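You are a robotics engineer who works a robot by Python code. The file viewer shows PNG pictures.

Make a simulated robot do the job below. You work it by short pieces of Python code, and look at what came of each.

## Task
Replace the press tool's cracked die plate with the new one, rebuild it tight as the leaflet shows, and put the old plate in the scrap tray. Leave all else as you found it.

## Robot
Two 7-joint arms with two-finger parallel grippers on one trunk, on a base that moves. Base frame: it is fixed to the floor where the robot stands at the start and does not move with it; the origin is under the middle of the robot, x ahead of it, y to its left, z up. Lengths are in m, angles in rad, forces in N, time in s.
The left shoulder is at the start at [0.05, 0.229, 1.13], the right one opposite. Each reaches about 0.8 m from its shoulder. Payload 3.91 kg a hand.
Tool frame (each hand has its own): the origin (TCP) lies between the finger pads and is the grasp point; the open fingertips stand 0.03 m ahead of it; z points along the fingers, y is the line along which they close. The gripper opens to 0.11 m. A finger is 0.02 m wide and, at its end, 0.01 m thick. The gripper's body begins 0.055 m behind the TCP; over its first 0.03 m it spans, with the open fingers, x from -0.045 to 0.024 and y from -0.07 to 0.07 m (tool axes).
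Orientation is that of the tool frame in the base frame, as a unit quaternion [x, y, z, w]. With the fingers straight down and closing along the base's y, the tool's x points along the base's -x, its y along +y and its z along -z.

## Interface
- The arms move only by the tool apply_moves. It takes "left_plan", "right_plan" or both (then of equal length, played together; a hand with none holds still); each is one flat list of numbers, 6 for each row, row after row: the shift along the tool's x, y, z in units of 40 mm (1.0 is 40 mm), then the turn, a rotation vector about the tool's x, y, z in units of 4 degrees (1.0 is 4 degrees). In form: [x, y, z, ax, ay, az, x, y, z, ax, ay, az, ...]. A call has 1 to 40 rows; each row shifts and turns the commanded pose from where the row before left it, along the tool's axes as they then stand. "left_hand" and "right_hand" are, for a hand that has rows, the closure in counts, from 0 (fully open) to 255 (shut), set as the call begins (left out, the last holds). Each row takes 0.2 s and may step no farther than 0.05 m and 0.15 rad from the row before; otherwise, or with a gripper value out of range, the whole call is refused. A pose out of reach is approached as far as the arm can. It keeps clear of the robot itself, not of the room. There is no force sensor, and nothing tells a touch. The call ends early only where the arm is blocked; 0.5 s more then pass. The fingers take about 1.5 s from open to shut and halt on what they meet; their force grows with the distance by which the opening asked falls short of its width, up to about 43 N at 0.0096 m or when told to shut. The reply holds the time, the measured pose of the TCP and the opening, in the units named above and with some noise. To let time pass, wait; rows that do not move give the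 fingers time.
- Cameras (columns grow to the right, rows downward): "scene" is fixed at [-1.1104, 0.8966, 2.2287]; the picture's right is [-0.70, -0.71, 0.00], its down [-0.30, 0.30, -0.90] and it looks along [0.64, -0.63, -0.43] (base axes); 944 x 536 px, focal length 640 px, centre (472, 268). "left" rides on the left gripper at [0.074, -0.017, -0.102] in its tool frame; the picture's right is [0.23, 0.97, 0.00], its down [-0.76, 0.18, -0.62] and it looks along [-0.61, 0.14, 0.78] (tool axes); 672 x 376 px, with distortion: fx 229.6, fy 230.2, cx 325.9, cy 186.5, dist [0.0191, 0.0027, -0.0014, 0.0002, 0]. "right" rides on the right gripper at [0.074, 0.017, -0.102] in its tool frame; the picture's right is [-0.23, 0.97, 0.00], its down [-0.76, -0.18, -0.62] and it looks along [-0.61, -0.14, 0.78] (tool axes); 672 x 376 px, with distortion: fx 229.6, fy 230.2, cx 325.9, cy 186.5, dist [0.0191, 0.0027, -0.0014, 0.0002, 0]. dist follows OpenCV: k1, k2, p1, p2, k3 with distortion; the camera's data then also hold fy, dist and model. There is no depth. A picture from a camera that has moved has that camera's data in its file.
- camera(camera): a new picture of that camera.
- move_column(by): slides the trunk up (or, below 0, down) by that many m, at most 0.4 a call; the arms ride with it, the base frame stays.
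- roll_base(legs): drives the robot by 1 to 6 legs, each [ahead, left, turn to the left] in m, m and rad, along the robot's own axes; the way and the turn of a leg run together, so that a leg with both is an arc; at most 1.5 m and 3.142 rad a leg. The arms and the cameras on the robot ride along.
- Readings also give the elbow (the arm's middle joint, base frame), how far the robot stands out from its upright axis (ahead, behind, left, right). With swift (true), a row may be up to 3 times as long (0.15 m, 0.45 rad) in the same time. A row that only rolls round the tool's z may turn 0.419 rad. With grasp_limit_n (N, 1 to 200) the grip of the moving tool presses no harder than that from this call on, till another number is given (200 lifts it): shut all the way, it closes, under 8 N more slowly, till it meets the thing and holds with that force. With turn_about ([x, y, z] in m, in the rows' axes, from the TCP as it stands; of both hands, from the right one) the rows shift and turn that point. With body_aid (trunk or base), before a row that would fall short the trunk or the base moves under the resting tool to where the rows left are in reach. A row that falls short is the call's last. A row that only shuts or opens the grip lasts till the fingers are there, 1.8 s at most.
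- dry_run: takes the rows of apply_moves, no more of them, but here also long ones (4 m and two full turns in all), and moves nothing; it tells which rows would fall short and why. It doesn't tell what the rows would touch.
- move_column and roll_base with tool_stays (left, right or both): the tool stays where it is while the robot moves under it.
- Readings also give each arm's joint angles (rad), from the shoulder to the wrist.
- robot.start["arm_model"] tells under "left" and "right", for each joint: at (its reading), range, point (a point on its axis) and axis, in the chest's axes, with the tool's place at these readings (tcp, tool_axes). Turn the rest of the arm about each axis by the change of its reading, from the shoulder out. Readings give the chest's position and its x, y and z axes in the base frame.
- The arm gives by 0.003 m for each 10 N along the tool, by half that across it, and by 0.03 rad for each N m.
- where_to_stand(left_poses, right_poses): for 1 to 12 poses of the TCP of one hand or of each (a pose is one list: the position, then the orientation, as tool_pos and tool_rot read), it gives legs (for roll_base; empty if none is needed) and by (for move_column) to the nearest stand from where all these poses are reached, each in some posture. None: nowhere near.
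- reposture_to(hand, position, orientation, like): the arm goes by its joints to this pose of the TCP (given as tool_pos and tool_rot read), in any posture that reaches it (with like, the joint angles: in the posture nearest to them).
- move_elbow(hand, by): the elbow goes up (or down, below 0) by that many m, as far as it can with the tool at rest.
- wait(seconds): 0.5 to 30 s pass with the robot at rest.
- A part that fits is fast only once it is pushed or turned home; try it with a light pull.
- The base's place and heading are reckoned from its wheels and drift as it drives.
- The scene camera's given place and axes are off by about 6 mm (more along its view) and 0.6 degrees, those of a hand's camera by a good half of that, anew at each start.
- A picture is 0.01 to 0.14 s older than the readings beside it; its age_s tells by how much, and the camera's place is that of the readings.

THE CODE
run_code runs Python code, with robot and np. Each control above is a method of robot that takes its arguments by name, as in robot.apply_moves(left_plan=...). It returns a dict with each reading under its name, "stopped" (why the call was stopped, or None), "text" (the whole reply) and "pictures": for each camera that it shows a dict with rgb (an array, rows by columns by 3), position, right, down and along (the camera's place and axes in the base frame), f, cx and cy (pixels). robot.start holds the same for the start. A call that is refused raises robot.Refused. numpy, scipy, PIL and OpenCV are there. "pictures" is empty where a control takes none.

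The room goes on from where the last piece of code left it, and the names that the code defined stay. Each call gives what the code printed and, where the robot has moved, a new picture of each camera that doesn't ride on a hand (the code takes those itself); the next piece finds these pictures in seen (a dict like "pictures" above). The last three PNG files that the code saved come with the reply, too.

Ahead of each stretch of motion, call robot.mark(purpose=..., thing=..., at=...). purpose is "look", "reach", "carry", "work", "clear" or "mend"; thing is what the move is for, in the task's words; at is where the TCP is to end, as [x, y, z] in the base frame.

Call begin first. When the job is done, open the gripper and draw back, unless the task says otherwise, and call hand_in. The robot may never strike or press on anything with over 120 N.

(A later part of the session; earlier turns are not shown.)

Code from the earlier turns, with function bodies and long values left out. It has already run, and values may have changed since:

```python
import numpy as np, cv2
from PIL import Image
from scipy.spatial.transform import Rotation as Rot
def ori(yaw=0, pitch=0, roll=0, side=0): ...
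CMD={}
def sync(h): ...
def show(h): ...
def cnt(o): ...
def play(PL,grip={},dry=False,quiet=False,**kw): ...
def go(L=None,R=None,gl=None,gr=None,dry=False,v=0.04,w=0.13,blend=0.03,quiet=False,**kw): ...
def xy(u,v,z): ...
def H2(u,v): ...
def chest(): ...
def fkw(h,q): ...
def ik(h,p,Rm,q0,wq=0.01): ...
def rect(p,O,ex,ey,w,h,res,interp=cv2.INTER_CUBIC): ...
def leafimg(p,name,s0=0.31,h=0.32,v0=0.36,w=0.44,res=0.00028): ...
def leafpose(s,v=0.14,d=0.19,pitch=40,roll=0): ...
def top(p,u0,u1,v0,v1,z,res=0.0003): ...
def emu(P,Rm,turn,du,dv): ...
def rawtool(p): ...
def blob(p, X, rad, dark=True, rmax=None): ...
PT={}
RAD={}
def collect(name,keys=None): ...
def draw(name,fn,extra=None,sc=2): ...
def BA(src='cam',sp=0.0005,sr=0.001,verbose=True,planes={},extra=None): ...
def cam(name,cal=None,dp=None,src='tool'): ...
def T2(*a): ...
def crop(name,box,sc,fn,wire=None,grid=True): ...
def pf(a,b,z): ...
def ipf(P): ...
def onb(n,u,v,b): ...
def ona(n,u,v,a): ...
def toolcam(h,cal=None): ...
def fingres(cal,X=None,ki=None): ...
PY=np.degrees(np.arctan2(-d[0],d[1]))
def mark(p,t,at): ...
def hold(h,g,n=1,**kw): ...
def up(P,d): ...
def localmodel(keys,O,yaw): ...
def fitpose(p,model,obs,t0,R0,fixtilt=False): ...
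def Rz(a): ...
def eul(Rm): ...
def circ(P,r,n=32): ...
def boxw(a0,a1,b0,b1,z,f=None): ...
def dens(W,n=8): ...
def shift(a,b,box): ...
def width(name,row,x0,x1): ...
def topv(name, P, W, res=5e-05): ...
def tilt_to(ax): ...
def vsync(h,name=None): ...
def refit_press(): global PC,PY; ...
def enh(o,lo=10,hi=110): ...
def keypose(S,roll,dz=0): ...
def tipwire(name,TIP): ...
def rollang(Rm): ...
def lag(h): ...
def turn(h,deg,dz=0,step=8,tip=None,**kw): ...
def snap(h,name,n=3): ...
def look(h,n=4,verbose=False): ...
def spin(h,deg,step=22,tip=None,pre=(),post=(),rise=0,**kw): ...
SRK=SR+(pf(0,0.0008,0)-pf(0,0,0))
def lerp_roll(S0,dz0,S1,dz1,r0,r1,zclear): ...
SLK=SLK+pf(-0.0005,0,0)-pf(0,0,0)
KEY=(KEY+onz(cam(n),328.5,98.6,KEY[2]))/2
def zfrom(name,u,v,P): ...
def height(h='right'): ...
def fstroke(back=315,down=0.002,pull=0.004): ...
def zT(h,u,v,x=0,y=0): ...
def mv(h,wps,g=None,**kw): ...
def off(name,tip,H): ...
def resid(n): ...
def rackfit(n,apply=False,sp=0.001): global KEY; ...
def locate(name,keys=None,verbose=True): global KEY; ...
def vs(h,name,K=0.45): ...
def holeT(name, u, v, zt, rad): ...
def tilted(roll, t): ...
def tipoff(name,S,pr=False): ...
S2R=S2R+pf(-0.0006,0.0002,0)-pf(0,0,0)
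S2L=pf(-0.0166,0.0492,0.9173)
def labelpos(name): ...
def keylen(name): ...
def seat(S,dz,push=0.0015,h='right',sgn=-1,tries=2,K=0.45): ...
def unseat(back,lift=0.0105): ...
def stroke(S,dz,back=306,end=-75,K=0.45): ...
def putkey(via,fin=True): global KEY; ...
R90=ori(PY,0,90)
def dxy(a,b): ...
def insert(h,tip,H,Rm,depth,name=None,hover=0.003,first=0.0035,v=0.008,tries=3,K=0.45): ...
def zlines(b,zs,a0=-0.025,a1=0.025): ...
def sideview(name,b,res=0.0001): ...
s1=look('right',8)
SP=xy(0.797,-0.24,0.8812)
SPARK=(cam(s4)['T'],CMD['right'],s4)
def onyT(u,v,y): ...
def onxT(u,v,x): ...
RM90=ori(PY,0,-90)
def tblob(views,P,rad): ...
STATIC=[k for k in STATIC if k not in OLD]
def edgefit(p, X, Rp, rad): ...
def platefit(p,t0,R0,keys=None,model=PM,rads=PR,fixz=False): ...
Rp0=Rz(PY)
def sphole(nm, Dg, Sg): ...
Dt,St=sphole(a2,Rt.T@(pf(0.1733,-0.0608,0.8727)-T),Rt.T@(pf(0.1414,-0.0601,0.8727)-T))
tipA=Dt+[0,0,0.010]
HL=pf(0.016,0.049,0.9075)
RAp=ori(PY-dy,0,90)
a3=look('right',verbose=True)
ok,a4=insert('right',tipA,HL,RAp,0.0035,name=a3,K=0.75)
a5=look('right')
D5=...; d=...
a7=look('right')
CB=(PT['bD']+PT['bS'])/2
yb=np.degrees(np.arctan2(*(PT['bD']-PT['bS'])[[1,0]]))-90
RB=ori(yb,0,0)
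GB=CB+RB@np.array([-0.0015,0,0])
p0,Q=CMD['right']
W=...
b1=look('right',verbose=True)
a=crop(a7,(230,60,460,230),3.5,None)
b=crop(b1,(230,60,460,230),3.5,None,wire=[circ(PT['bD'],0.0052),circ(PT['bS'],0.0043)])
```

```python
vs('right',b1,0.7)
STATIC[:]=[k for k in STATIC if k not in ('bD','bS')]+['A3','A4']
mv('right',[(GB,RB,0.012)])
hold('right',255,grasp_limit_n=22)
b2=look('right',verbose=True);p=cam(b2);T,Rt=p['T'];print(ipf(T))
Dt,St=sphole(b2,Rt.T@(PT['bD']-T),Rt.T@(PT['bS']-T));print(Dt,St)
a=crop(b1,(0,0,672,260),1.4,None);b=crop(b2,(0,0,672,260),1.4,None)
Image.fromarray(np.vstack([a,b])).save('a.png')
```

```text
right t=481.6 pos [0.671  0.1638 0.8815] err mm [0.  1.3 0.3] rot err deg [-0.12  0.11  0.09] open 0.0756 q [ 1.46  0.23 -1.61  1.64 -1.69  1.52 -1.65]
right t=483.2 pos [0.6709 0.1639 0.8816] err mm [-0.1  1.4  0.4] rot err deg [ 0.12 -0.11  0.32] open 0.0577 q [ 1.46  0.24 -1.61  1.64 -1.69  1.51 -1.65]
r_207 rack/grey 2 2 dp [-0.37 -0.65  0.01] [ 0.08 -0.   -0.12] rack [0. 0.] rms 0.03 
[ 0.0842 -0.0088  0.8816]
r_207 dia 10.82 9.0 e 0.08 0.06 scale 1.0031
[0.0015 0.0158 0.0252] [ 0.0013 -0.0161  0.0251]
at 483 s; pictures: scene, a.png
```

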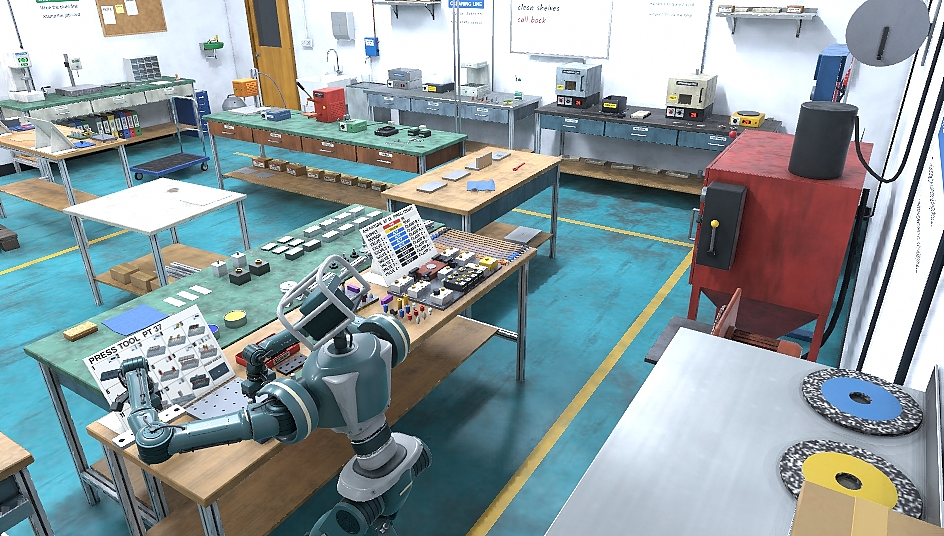

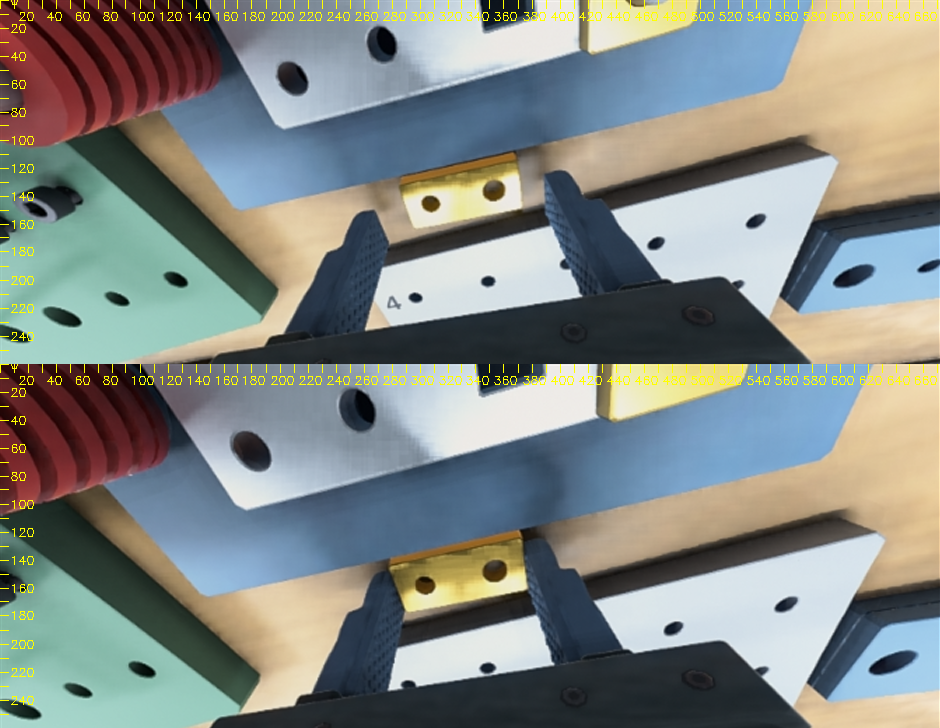

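```python
tipB=Dt+[0,0,0.010]
HR=pf(-0.016,-0.049,0.9075)
RBp=RM90
end=up(HR,-0.0202)-RBp@tipB
mark('carry','right spacer',end);print(ipf(end))
p0,Q=CMD['right']
W=[(up(p0,0.025),Q,0.015),(pf(0.084,-0.015,0.95),ori(PY,0,-25)),(pf(0.04,-0.04,0.958),ori(PY,0,-78)),(up(HR,0.014)-RBp@tipB+dxy(0.006,0),RBp),(up(HR,0.006)-RBp@tipB,RBp,0.01)]
mv('right',W,blend=0.012,dry=True)
mv('right',W,blend=0.012)
b3=look('right',verbose=True)
Dt2,St2=sphole(b3,Dt,St);print(Dt2,St2);off(b3,tipB,HR);print(np.round(eul(cam(b3)['T'][1]),2),np.round(eul(RBp),2))
crop(b3,(0,0,672,260),1.5,'a.png');
```

```text
[-0.0002 -0.0475  0.9225]
16 rows: every row is in reach
right t=486.7 pos [0.5961 0.1104 0.9503] err mm [ 2.7 -1.1  1.6] rot err deg [ 0.07  0.09 -0.13] open 0.0577 q [ 1.56  0.37 -1.52  2.04 -1.57  1.61 -2.96]
r_208 rack/grey 0 11 dp [ 0.13 -0.27 -0.16] [-0.03  0.04  0.07] rack [0. 0.] rms 0.05 
r_208 dia 10.36 8.5 e 0.07 0.12 scale 1.0623
[0.0013 0.0154 0.0252] [ 0.0011 -0.0147  0.0251]
r_208 off mm [ 2.47 -1.78  7.51]
[179.89   0.07 -80.84] [180.     0.   -80.79]
at 487 s; pictures: scene, a.png
```

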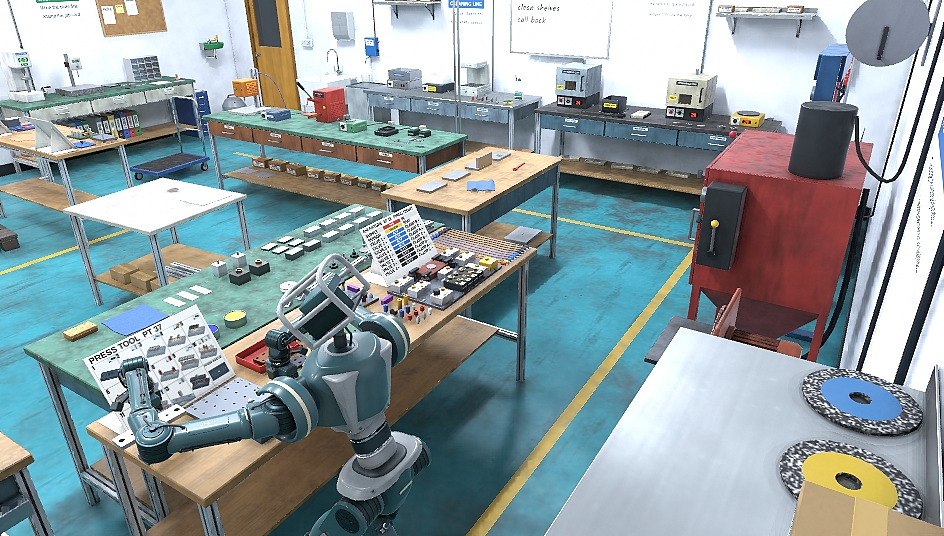

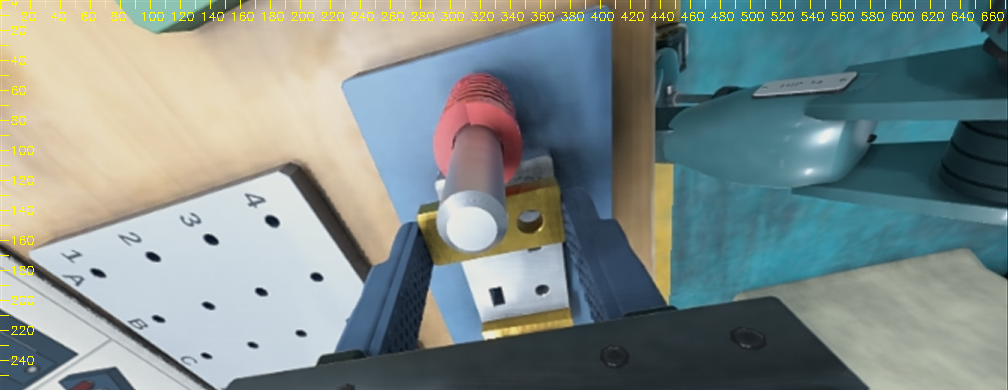

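```python
a=crop(b2,(260,80,400,190),5,None,wire=[circ(cam(b2)['T'][0]+cam(b2)['T'][1]@Dt,0.0053)]);b=crop(b3,(260,80,400,190),5,None,wire=[circ(cam(b3)['T'][0]+cam(b3)['T'][1]@Dt,0.0053)])
Image.fromarray(np.vstack([a,b])).save('a.png')
```

```text
at 487 s; pictures: a.png
```

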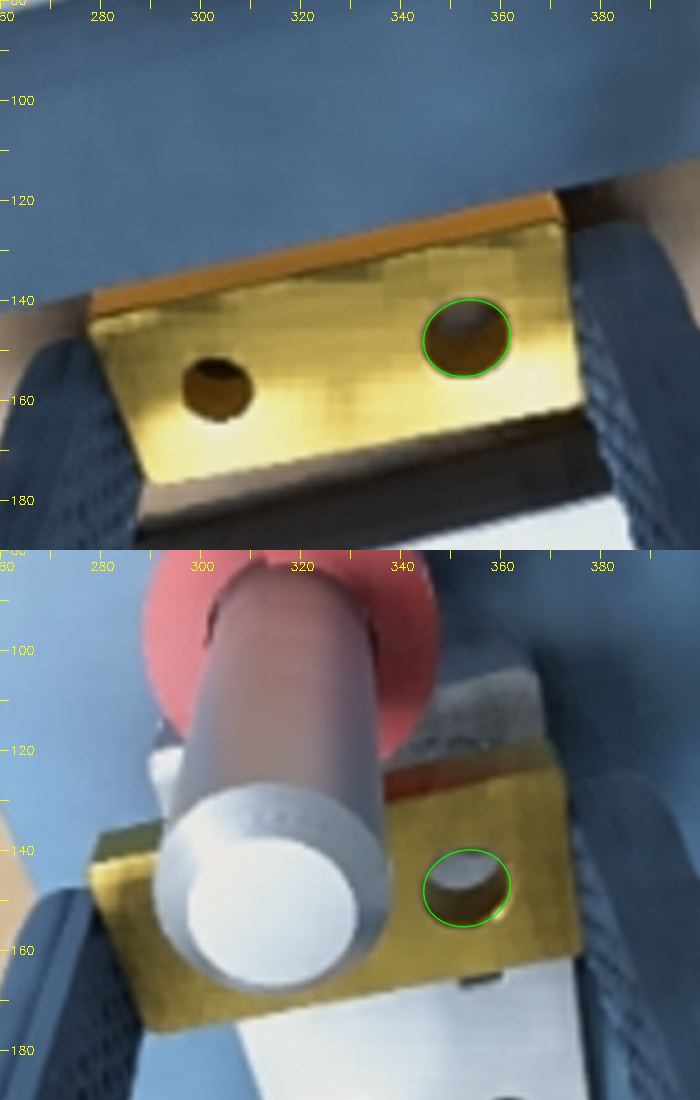

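```python
ok,b4=insert('right',tipB,HR,RBp,0.0035,name=b3,K=0.7,first=0.004)
print(ok)
D5,_=sphole(b4,Dt,St);print(D5,Dt)
if ok:
    d=off(b4,tipB,HR);p0,Q=CMD['right'];mv('right',[(up(p0-dxy(d[0],d[1])/2000,-0.007),Q,0.004)],blend=0,quiet=True)
    b5=look('right');d=off(b5,tipB,HR);D5,_=sphole(b5,Dt,St);print(D5,Dt)
    if d[2]<-6.5 and np.linalg.norm(D5-Dt)<0.0007:
        p0,Q=CMD['right'];mv('right',[(up(p0,(-20.3-d[2])/1000),Q,0.006)],blend=0,quiet=True)
        b5=look('right');d=off(b5,tipB,HR);D5,_=sphole(b5,Dt,St);print(D5,np.round(eul(cam(b5)['T'][1]),2),ipf(CMD['right'][0]),ipf(cam(b5)['T'][0]))
    crop(b5,(230,60,460,230),4,'a.png')
else: crop(b4,(230,60,460,230),4,'a.png')
```

```text
r_208 off mm [ 2.47 -1.78  7.51]
r_209 off mm [-0.01 -0.1   3.94]
r_210 off mm [-0.37  0.05 -4.22]
True
r_210 dia 10.67 8.46 e 0.09 0.13 scale 1.0042
[0.0017 0.0155 0.0252] [0.0015 0.0158 0.0252]
r_210 off mm [-0.37  0.05 -4.22]
r_211 off mm [ -0.2   -0.27 -11.88]
r_211 dia 10.31 8.4 e 0.11 0.15 scale 0.9868
[0.0017 0.0165 0.0252] [0.0015 0.0158 0.0252]
at 489 s; pictures: scene, a.png
```

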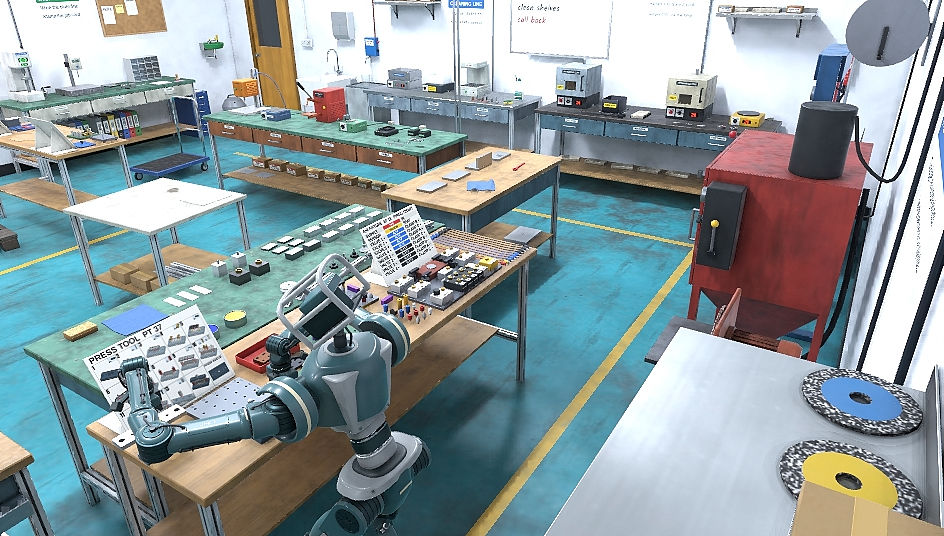

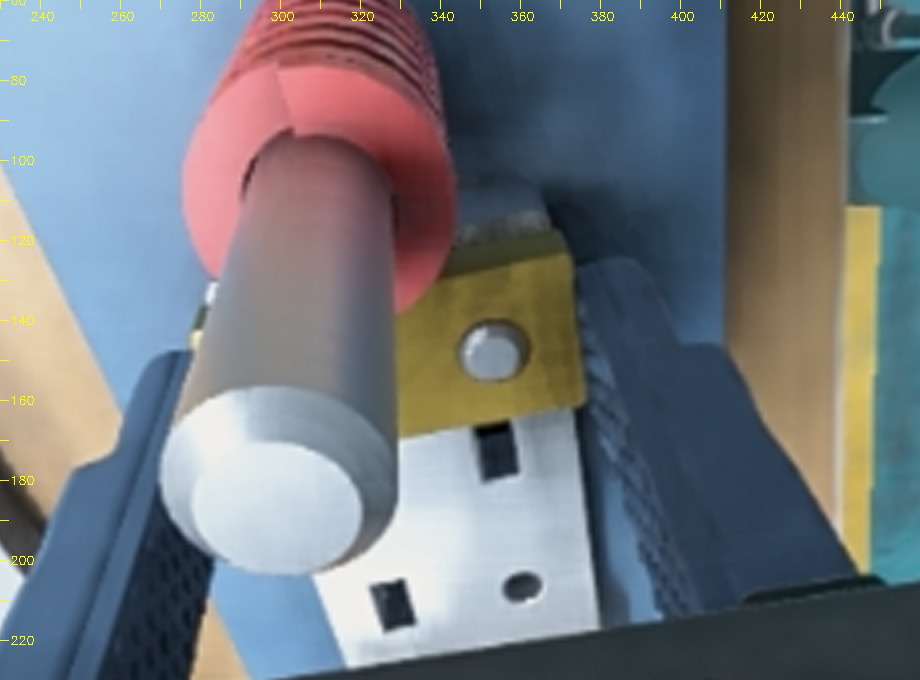

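```python
p0,Q=CMD['right'];mv('right',[(up(p0,(-20.2-d[2])/1000),Q,0.005)],blend=0,quiet=True)
b6=look('right');d=off(b6,tipB,HR);print(np.round(eul(cam(b6)['T'][1]),2))
mark('clear','right spacer',up(CMD['right'][0],0.035))
hold('right',cnt(0.076),grasp_limit_n=200)
p0,Q=CMD['right']
print(SPARK[0][0],SPARK[1][0],SP,ipf(SP))
mark('reach','stripper',SP)
mv('right',[(up(p0,0.03)+dxy(0,0.002),Q,0.016),(pf(0.015,-0.035,0.963),ori(PY,0,-70)),(pf(0.042,-0.025,0.967),ori(PY,0,-15))],blend=0.012)
b7=look('right',8,verbose=True)
p=cam(b7)
for nm,X,r in (('SL',pf(-0.016,0.049,0.8974),0.0043),('SR',pf(0.016,-0.049,0.8974),0.0043),('P1',pf(-0.014,0.019,0.8873),0.0043),('P2',pf(0.014,-0.019,0.8873),0.0043)):
    Y,rr,e=edgefit(p,X,np.eye(3),r);print(nm,(ipf(Y)*1000).round(2),round(rr*2000,2),round(e,2))
crop(b7,(180,0,520,180),3,'a.png',wire=[circ(pf(-0.016,0.049,0.8974),0.0043),circ(pf(0.016,-0.049,0.8974),0.0043)]);
```

```text
r_212 off mm [ -0.47   0.18 -19.69]
[-179.99    0.08  -80.95]
right t=490.9 pos [0.592  0.1127 0.9237] err mm [-1.6  1.2  0.4] rot err deg [-0.07 -0.09  0.12] open 0.0758 q [ 1.51  0.36 -1.57  2.05 -1.63  1.58 -2.95]
[ 0.8334 -0.0483  0.8825] [ 0.8309 -0.0488  0.8809] [ 0.8309 -0.0488  0.8812] [ 0.2086 -0.2437  0.8812]
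right t=493.9 pos [0.6306 0.1423 0.9671] err mm [-0.9  1.8  0.1] rot err deg [-0.29 -0.3   0.03] open 0.0758 q [ 1.59  0.29 -1.52  1.85 -1.55  1.63 -1.76]
r_213 rack/grey 4 5 dp [-0.93 -0.05 -0.79] [ 0.05  0.01 -0.01] rack [ 0.07 -0.06] rms 0.04 
SL [-16.08  49.6  897.4 ] 8.95 0.07
SR [ 15.91 -49.08 897.4 ] 8.94 0.09
P1 [-13.73  18.97 887.3 ] 8.7 0.08
P2 [ 14.59 -19.02 887.3 ] 8.63 0.04
at 494 s; pictures: scene, a.png
```

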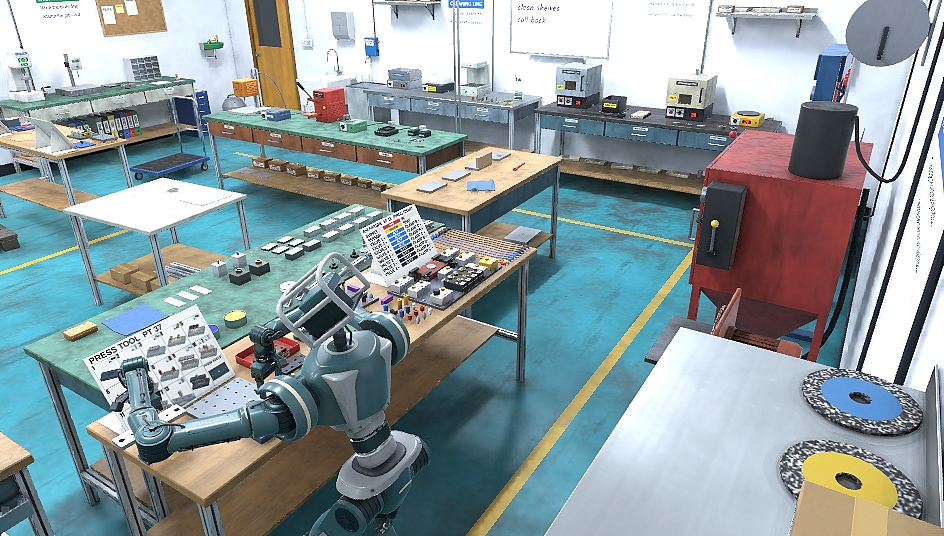

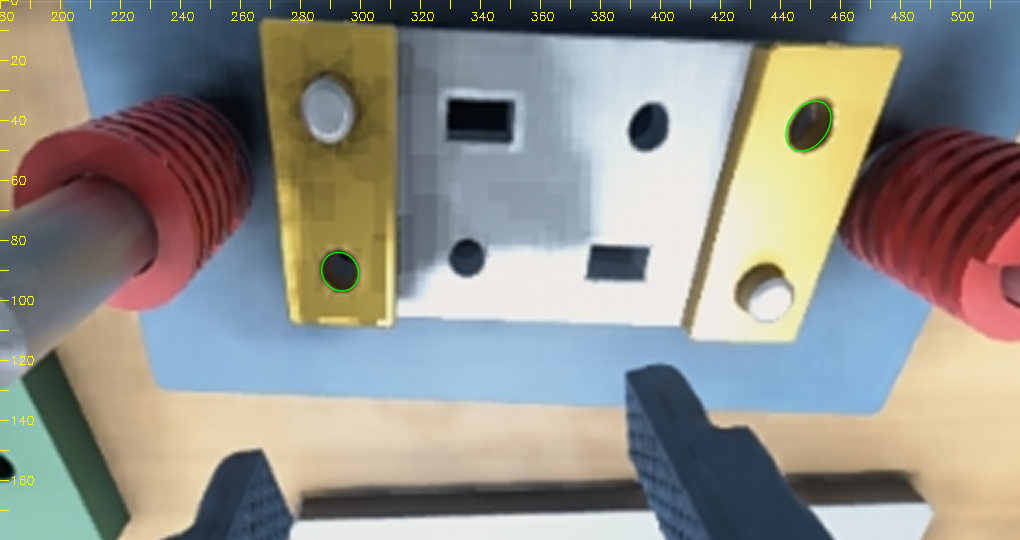

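```python
vs('right',b7,0.6)
RS=SPARK[1][1];print(np.round(eul(RS),2))
W=[(pf(0.11,-0.04,0.972),ori(PY,0,25)),(pf(0.185,-0.13,0.962),ori(PY,0,75)),(up(SP,0.05)+dxy(0,0.012),RS),(up(SP,0.022),RS,0.02)]
mv('right',W,blend=0.02,dry=True)
mv('right',W,blend=0.02)
c1=look('right',verbose=True);print(ipf(cam(c1)['T'][0]),ipf(CMD['right'][0]))
a=crop(c1,(100,0,560,260),2.1,None);b=crop(s1,(100,0,560,260),2.1,None)
Image.fromarray(np.vstack([a,b])).save('a.png')
```

```text
[180.     0.    99.21]
18 rows: every row is in reach
right t=497.8 pos [ 0.8287 -0.0492  0.9042] err mm [-2.2 -0.4  1. ] rot err deg [ 0.1  -0.24 -0.04] open 0.0758 q [ 1.47  0.74 -1.54  1.48 -1.65  1.52 -0.74]
r_214 rack/grey 4 0 dp [1.68 2.1  0.2 ] [ 0.03 -0.    0.02] rack [-0. -0.] rms 0.05 
[ 0.2083 -0.242   0.9044] [ 0.2086 -0.2437  0.9032]
at 498 s; pictures: scene, a.png
```

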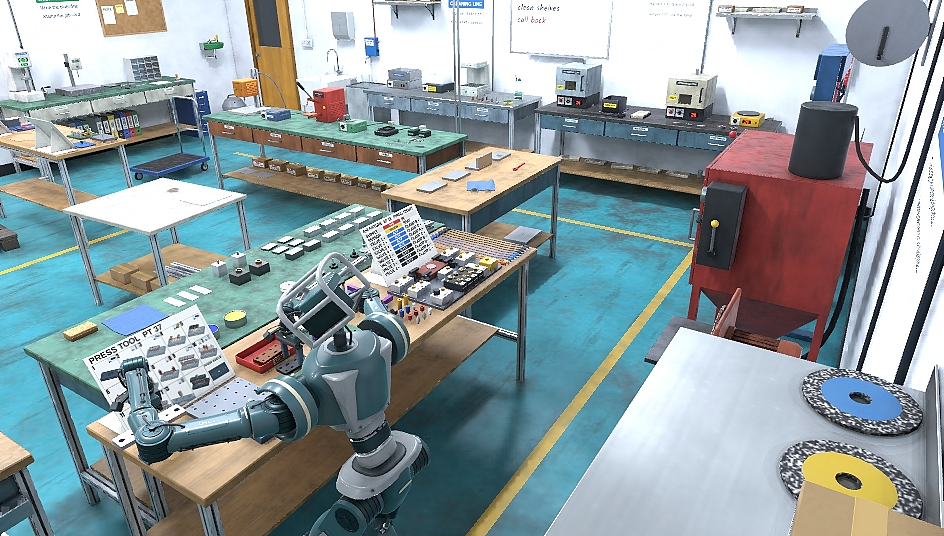

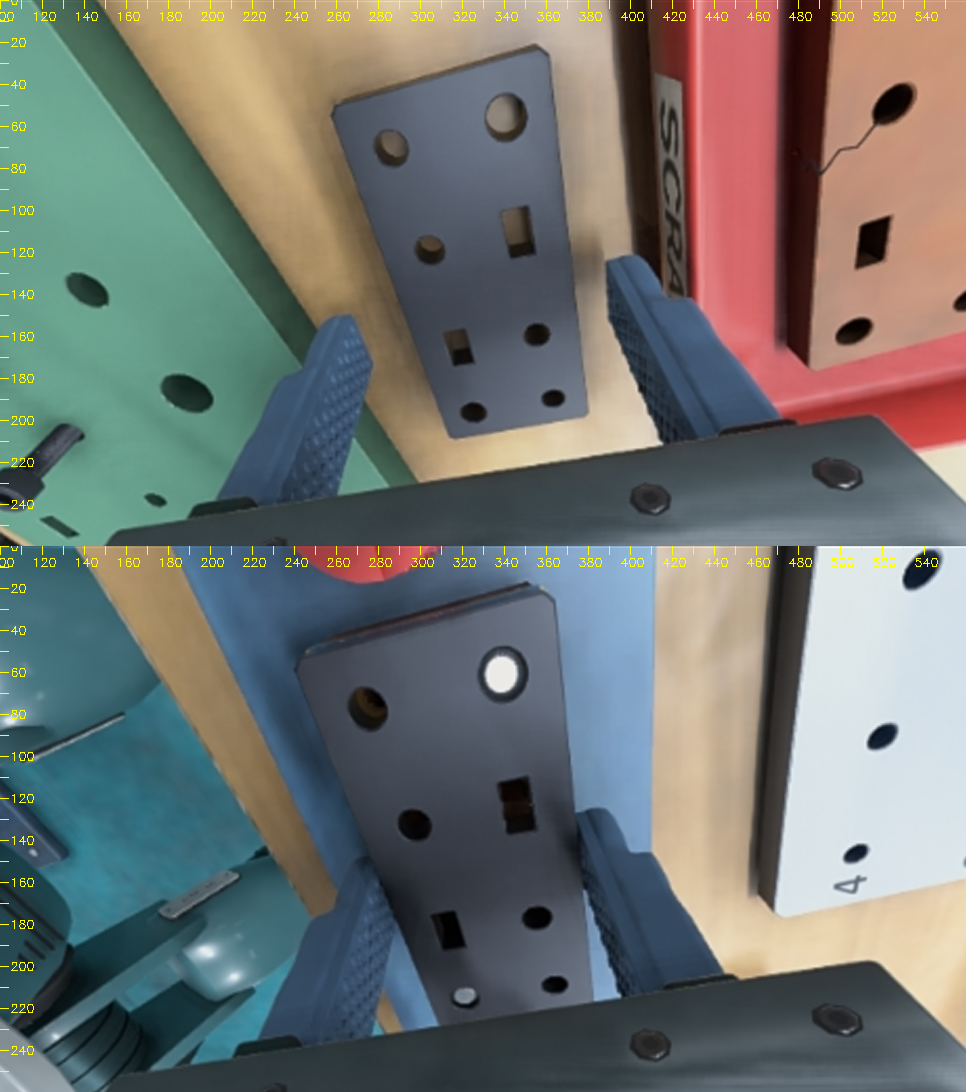

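```python
p=cam(c1);T=p['T'][0]
t,Rp,e,rr=platefit(p,np.r_[SP[:2],0.8575],Rp0);print(ipf(t),np.round(eul(Rp),2),e,rr)
ts,Rps,es,rrs=platefit(cam(s1),pf(0,0,0.9075),Rp0);print(ipf(ts),np.round(eul(Rps),2),es,rrs,ipf(cam(s1)['T'][0]))
```

```text
[ 0.2105 -0.2431  0.8586] [-0.06  0.06  9.4 ] 0.14980927794604848 {'S1': np.float64(9.3), 'D1': np.float64(10.8), 'P1': np.float64(9.1), 'P2': np.float64(8.8), 'D2': np.float64(10.4), 'S2': np.float64(8.7)}
[0.0004 0.0005 0.9104] [-0.09 -0.51  9.47] 0.07470990314817139 {'S1': np.float64(8.9), 'D1': np.float64(11.2), 'P1': np.float64(8.9), 'P2': np.float64(8.9), 'D2': np.float64(10.4), 'S2': np.float64(8.7)} [ 0.0004 -0.0006  0.9319]
at 498 s; pictures: none, as the robot has not moved
```

```python
vs('right',c1,0.6)
G=pf(0.2105,-0.2431,0.8812);RS2=ori(9.35,0,90)
mark('reach','stripper',G)
mv('right',[(G,RS2,0.012)])
hold('right',255)
c2=look('right',verbose=True);p=cam(c2);T,Rt=p['T']
t,Rp,e,rr=platefit(p,t,Rp0);print(ipf(t),np.round(eul(Rp),2),e,rr,ipf(T))
tipS=Rt.T@(up(t,-0.012)-T);print(tipS)
crop(c2,(100,0,560,260),2.1,'a.png');
```

```text
right t=498.7 pos [ 0.8335 -0.0485  0.8823] err mm [ 0.8 -0.7  1.1] rot err deg [ 0.03 -0.32 -0.11] open 0.0758 q [ 1.43  0.72 -1.56  1.45 -1.67  1.48 -0.76]
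right t=499.7 pos [ 0.8327 -0.0493  0.8834] err mm [-0.  -1.5  2.2] rot err deg [ 0.06  0.25 -0.11] open 0.0578 q [ 1.43  0.72 -1.56  1.44 -1.66  1.48 -0.77]
r_215 rack/grey 2 0 dp [ 1.49  1.59 -1.99] [ 0.02 -0.    0.01] rack [-0. -0.] rms 0.06 
[ 0.212  -0.2435  0.8582] [-0.52  0.22  9.22] 0.09607047819262755 {'S1': np.float64(9.0), 'D1': np.float64(10.9), 'P1': np.float64(9.1), 'P2': np.float64(8.9), 'D2': np.float64(10.4), 'S2': np.float64(8.8)} [ 0.212  -0.2432  0.8814]
[-0.0003  0.0002  0.0352]
at 500 s; pictures: scene, a.png
```

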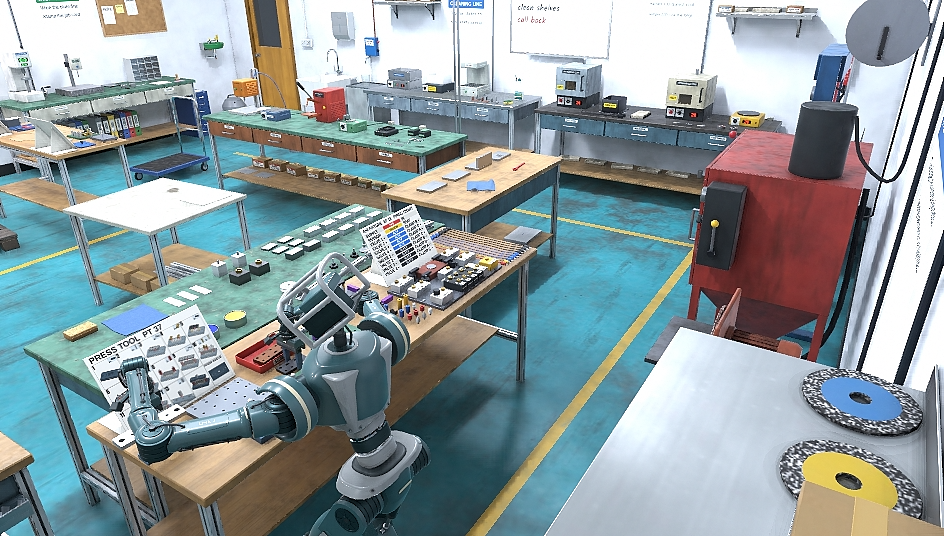

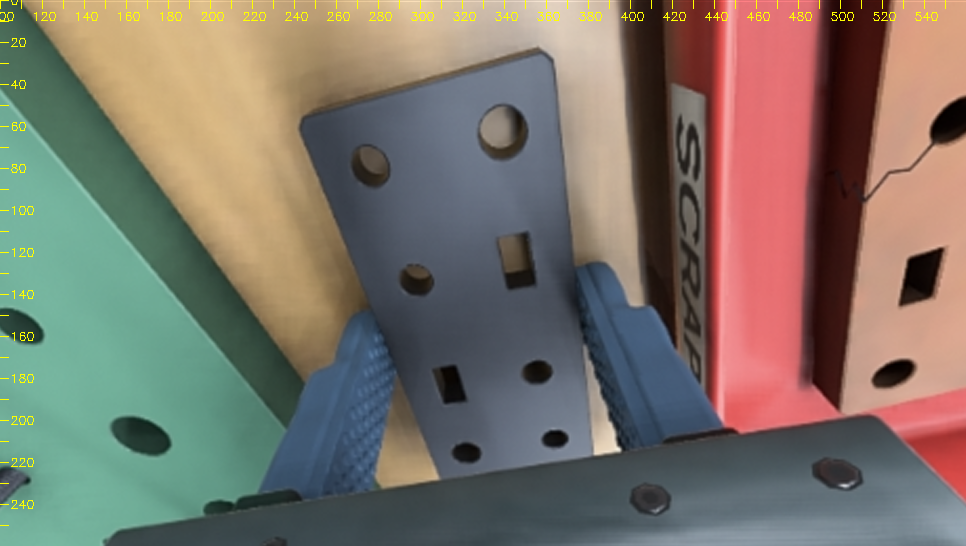

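```python
HS=pf(0.0001,0.0002,0.9075)
mark('carry','stripper',up(HS,-0.010)-R90@tipS)
p0,Q=CMD['right']
W=[(up(p0,0.025),Q,0.015),(pf(0.20,-0.21,0.95),R90),(pf(0.16,-0.06,0.968),R90),(pf(0.10,-0.003,0.968),R90),(pf(0.03,0,0.964),R90),(up(HS,0.014)-R90@tipS,R90,0.025),(up(HS,0.006)-R90@tipS,R90,0.01)]
mv('right',W,blend=0.015)
c3=look('right',verbose=True);p=cam(c3);T,Rt=p['T']
t,Rp,e,rr=platefit(p,T+Rt@tipS+[0,0,0.012],Rp0);print(ipf(t),np.round(eul(Rp),2),e,rr,ipf(T));print(Rt.T@(up(t,-0.012)-T),tipS)
off(c3,tipS,HS)
crop(c3,(100,0,560,260),2.1,'a.png');
```

```text
right t=502.9 pos [0.5851 0.1568 0.9488] err mm [-0.8 -2.2  0.1] rot err deg [0.07 0.09 0.12] open 0.0578 q [ 1.57  0.22 -1.54  1.92 -1.56  1.6   0.21]
r_216 rack/grey 0 5 dp [1.45 0.57 0.2 ] [ 0.01  0.01 -0.08] rack [0. 0.] rms 0.05 
[ 0.0004 -0.001   0.9216] [-2.04 -0.35  9.28] 0.1587895857790215 {'S1': np.float64(9.1), 'D1': np.float64(10.8), 'P1': np.float64(9.0), 'P2': np.float64(8.9), 'D2': np.float64(10.3), 'S2': np.float64(8.6)} [ 0.0004 -0.0012  0.949 ]
[0.0001 0.0001 0.0394] [-0.0003  0.0002  0.0352]
r_216 off mm [ 0.36 -1.62  6.27]
at 503 s; pictures: scene, a.png
```

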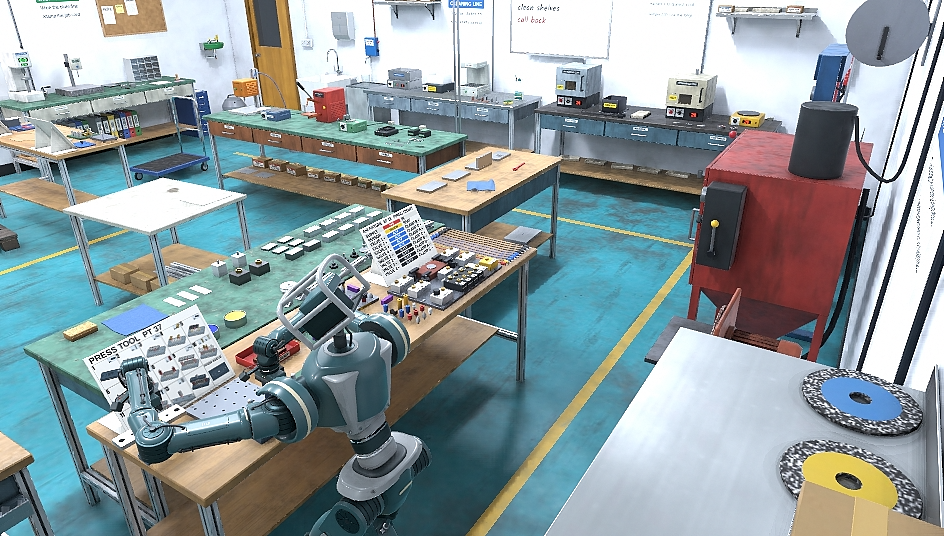

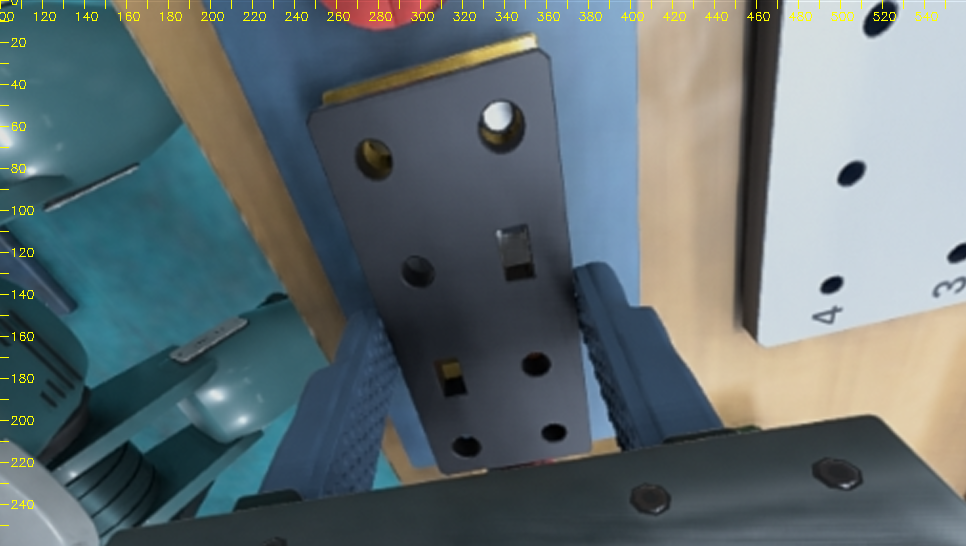

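```python
def sfit(nm,t0=None):
    p=cam(nm);T,Rt=p['T'];t,Rp,e,rr=platefit(p,T+Rt@tipS+[0,0,0.012],Rp0)
    print(nm,'plate top',(ipf(t)*1000).round(2),np.round(eul(Rp),2),'e %.2f'%e,len(rr),'in tool',(Rt.T@(up(t,-0.012)-T)*1000).round(2),'TCP',(ipf(T)*1000).round(1),'CMD',(ipf(CMD['right'][0])*1000).round(1));return t,Rp,Rt.T@(up(t,-0.012)-T)
tipS=Rt.T@(up(t,-0.012)-T)
c4=look('right',2);t,Rp,tipS=sfit(c4)
vs('right',c4,0.8)
tilt=eul(Rp)[0]
aax=dxy(1,0)
RS3=Rot.from_rotvec(aax*np.radians(-tilt*0.8)).as_matrix()@R90
P=lambda dz:(up(HS,dz)-RS3@tipS,RS3)
mv('right',[P(0.0018)+(0.003,),P(-0.004)+(0.003,)],blend=0,quiet=True)
c5=look('right',2);t,Rp,tipS=sfit(c5)
crop(c5,(100,0,560,260),2.1,'a.png');
```

```text
r_217 plate top [  0.43  -1.   921.69] [-1.95 -0.28  9.28] e 0.19 6 in tool [ 0.09  0.13 39.31] TCP [  0.4  -1.2 949. ] CMD [ -0.1   0.5 948.7]
r_218 plate top [ -0.36   0.67 916.11] [-0.8  -0.65  9.36] e 0.12 6 in tool [-0.19  0.05 39.48] TCP [ -0.3  -0.1 943.6] CMD [ -0.   -1.  942.8]
at 504 s; pictures: scene, a.png
```

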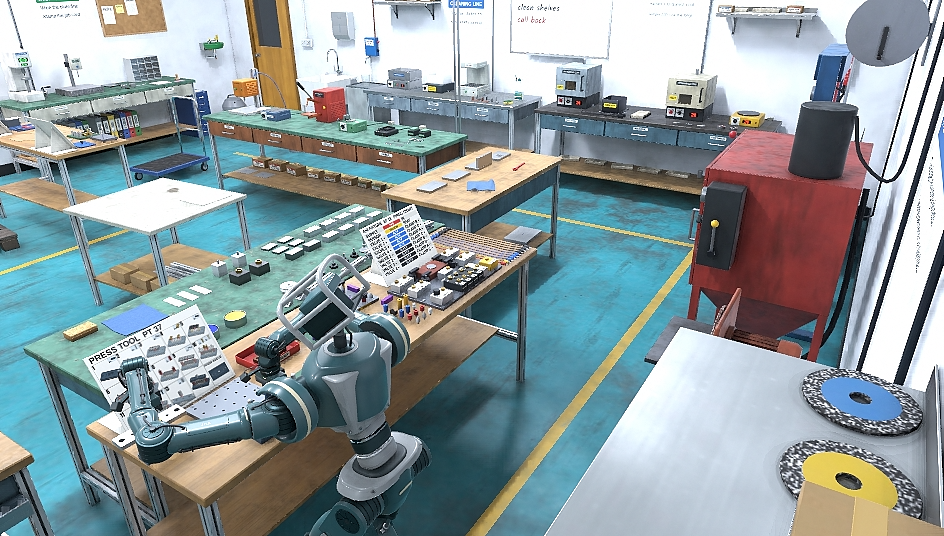

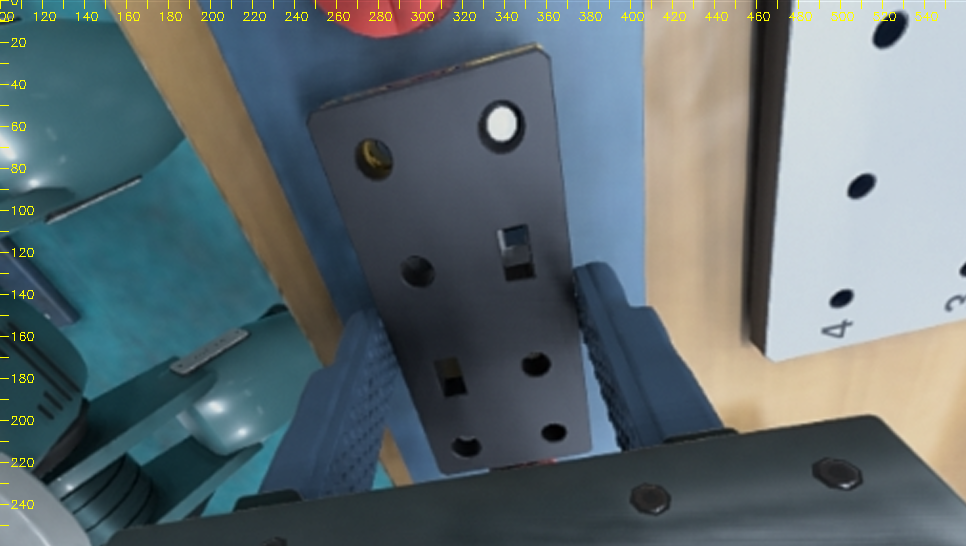

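```python
p0,Q=CMD['right']
mv('right',[(up(p0+dxy(0.0002,-0.0002),-0.0078),Q,0.004)],blend=0,quiet=True)
c6=look('right',4);t,Rp,tipS=sfit(c6)
a=crop(c6,(100,0,560,260),2.1,None);b=crop(s1,(100,0,560,260),2.1,None)
Image.fromarray(np.vstack([a,b])).save('a.png')
```

```text
r_219 plate top [  0.46   0.47 910.07] [-0.24 -0.42  9.61] e 0.18 6 in tool [-0.38  0.09 39.41] TCP [  0.3  -0.4 937.5] CMD [  0.2  -1.2 935. ]
at 505 s; pictures: scene, a.png
```

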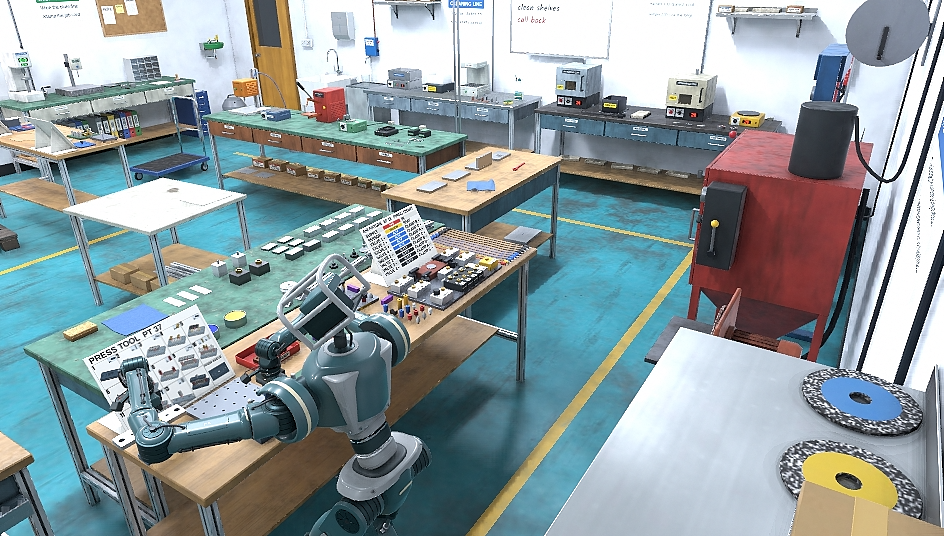

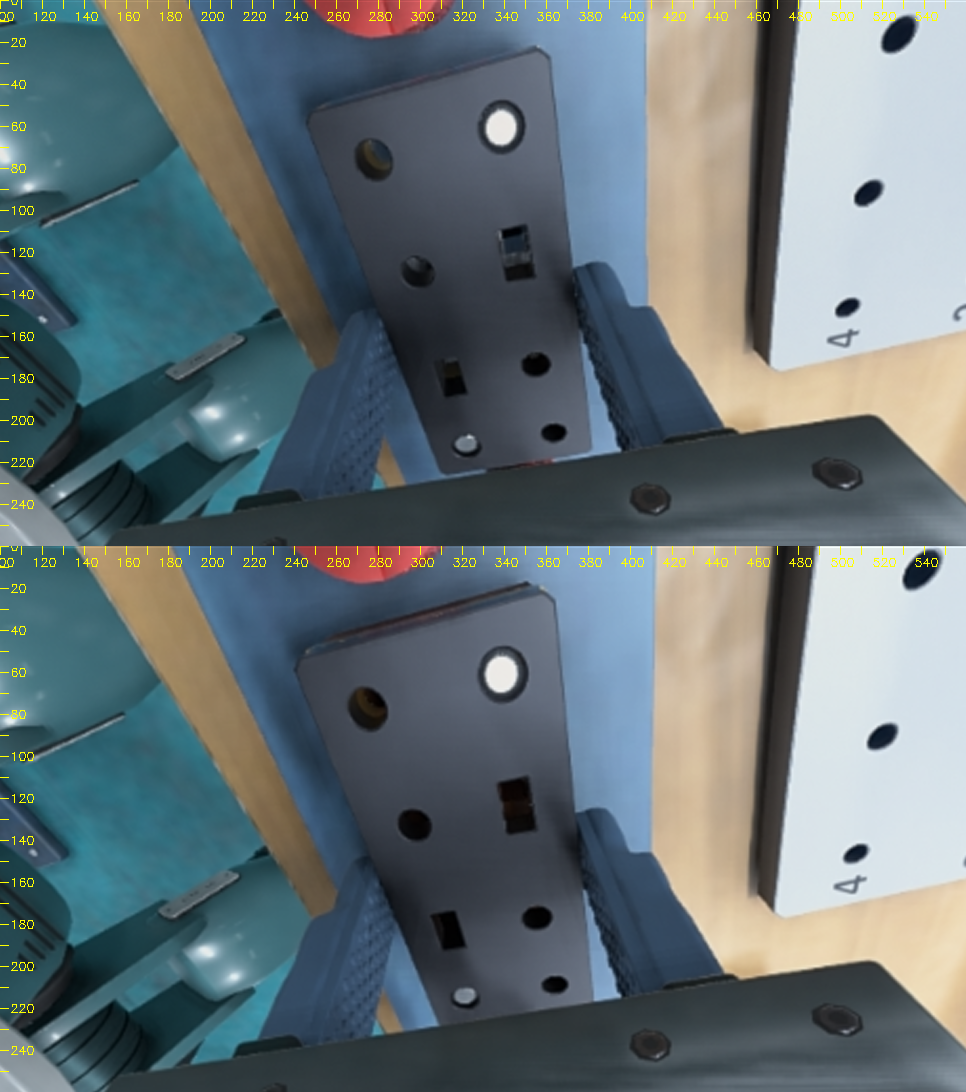

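```python
for k in PT:
    if k[0]=='k': print(k,ipf(PT[k]).round(4),RAD.get(k))
print(ipf(KEY),ipf(S2R),ipf(S2L),ipf(SRK),ipf(SLK))
g=globals();print([k for k in g if k.isupper() and not k.startswith('_')])
crop(b7,(0,0,672,376),1.5,'a.png');crop(c1,(0,0,672,376),1.5,'b.png');
```

```text
k00 [ 0.0899 -0.1677  0.8707] 0.005
k01 [ 0.0955 -0.2094  0.8707] 0.005
k02 [ 0.101  -0.2511  0.8707] 0.008
k03 [ 0.1066 -0.2927  0.8707] 0.008
k10 [ 0.0384 -0.1745  0.8707] 0.004
k11 [ 0.0439 -0.2161  0.8707] 0.004
k12 [ 0.0493 -0.2578  0.8707] 0.004
k13 [ 0.0548 -0.2996  0.8707] 0.004
k20 [-0.013  -0.1813  0.8707] 0.0042
k21 [-0.0076 -0.2229  0.8707] 0.0042
k24 [ 0.0089 -0.3478  0.8707] 0.006
[ 0.1119 -0.3344  0.8707] [ 0.0154 -0.0489  0.9173] [-0.0166  0.0492  0.9173] [-0.0007 -0.0534  0.9744] [-0.0009  0.0544  0.9744]
['L0', 'R0', 'S0', 'S', 'A', 'B', 'C', 'P', 'BL', 'BR', 'TL', 'TR', 'AM', 'RD', 'ST', 'CMD', 'PICS', 'H2', 'X', 'TH', 'C0', 'R_', 'NOM', 'CAL', 'DP', 'PT', 'RAD', 'OBS', 'BA', 'PLANES', 'T2', 'PC', 'PY', 'KEY', 'U', 'FING', 'NP', 'NY', 'ZT', 'G', 'RG', 'DIE', 'NEWP', 'RP', 'STATIC', 'W', 'GT', 'TOPGRIP', 'LW', 'KY', 'KT', 'HC', 'RK', 'GK', 'KEYGRIP', 'KL', 'SR', 'P0', 'L', 'SL', 'TIP', 'ROLL', 'NPIC', 'SRK', 'SLK', 'RKEY', 'SRC', 'SLC', 'AXS', 'SAX', 'K', 'PARK', 'VLOG', 'RW', 'TPG', 'TPP', 'TPPARK', 'GH', 'HG', 'HW', 'X0', 'S2R', 'S2L', 'E', 'R90', 'Z3', 'LLONG', 'PL', 'GS', 'SP', 'SPARK', 'GAL', 'AP', 'G2', 'G3', 'APARK', 'RM90', 'V', 'BP', 'BPARK', 'GD', 'ZD', 'OLD', 'OLDT', 'RT', 'TP', 'GN', 'PM', 'PR', 'RN', 'T', 'HN', 'Q', 'D', 'RA', 'GA', 'Y', 'O', 'HL', 'D5', 'CB', 'RB', 'GB', 'HR', 'RS', 'RS2', 'HS', 'RS3']
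at 505 s; pictures: a.png, b.png
```

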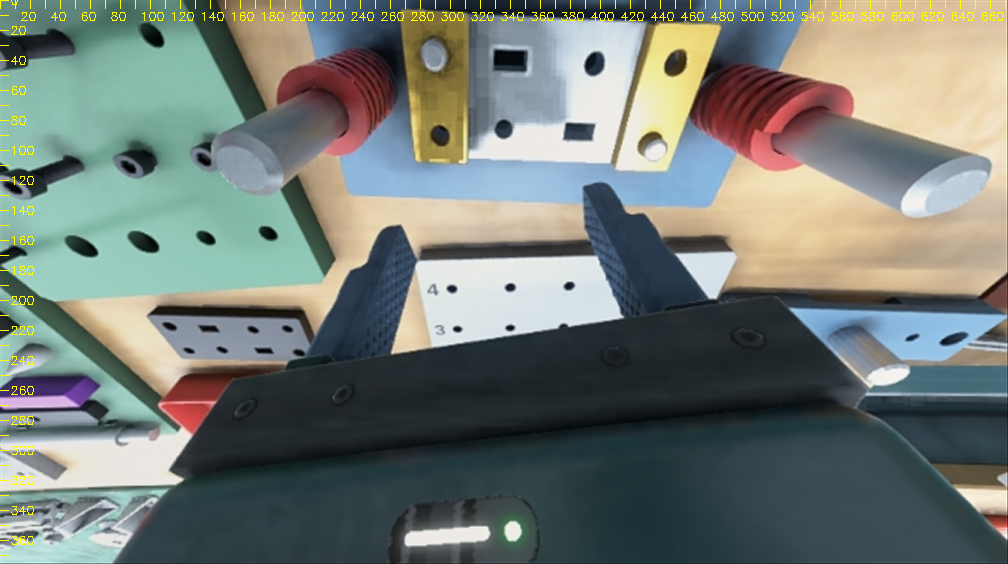

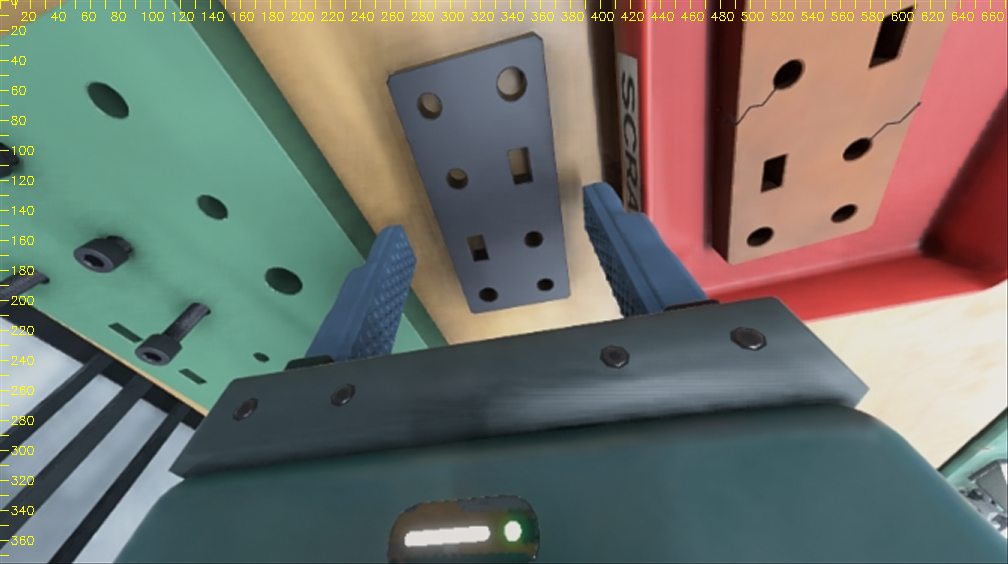

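```python
mark('clear','stripper',up(CMD['right'][0],0.03))
p0,Q=CMD['right']
play({'right':[(p0,Q),(p0,Q),(up(p0,0.006),Q),(up(p0,0.02),Q)]},{'right':cnt(0.072)},quiet=True)
d1=look('right');vs('right',d1,0.6)
p=cam(d1);t,Rp,e,rr=platefit(p,pf(0,0,0.9098),Rp0);print((ipf(t)*1000).round(2),np.round(eul(Rp),2),e)
STR=(t,Rp)
K1=np.r_[PT['k21'][:2],0.926]
mark('reach','long screw',K1)
W=[(pf(0.02,-0.012,0.972),R90),(pf(0.058,-0.06,0.975),R90),(pf(0.05,-0.13,0.975),R90),(up(K1,0.038)+dxy(0.006,0.012),R90),(up(K1,0.02),R90,0.02)]
go(R=W,gr=cnt(0.024),blend=0.02)
d2=look('right',8,verbose=True);print(ipf(cam(d2)['T'][0]),ipf(CMD['right'][0]))
a=crop(d1,(230,20,430,230),3,None);b=crop(d2,(260,80,400,185),30/7,None,wire=[circ(np.r_[K1[:2],0.905],0.006)])
Image.fromarray(np.vstack([a,b[:,:a.shape[1]]])).save('a.png')
```

```text
[  0.57   0.61 909.95] [ 0.43 -1.4   9.6 ] 0.22946280416225753
right t=508.5 pos [ 0.6126 -0.0633  0.9461] err mm [-1.5 -0.5  0.1] rot err deg [-0.31 -0.19  0.2 ] open 0.0241 q [ 1.52  1.02 -1.49  2.38 -1.57  1.62 -0.14]
r_221 rack/grey 5 0 dp [1.16 1.16 0.08] [-0.01 -0.02 -0.05] rack [-0. -0.] rms 0.09 
[-0.0079 -0.2222  0.9462] [-0.0076 -0.2229  0.946 ]
at 508 s; pictures: scene, a.png
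```

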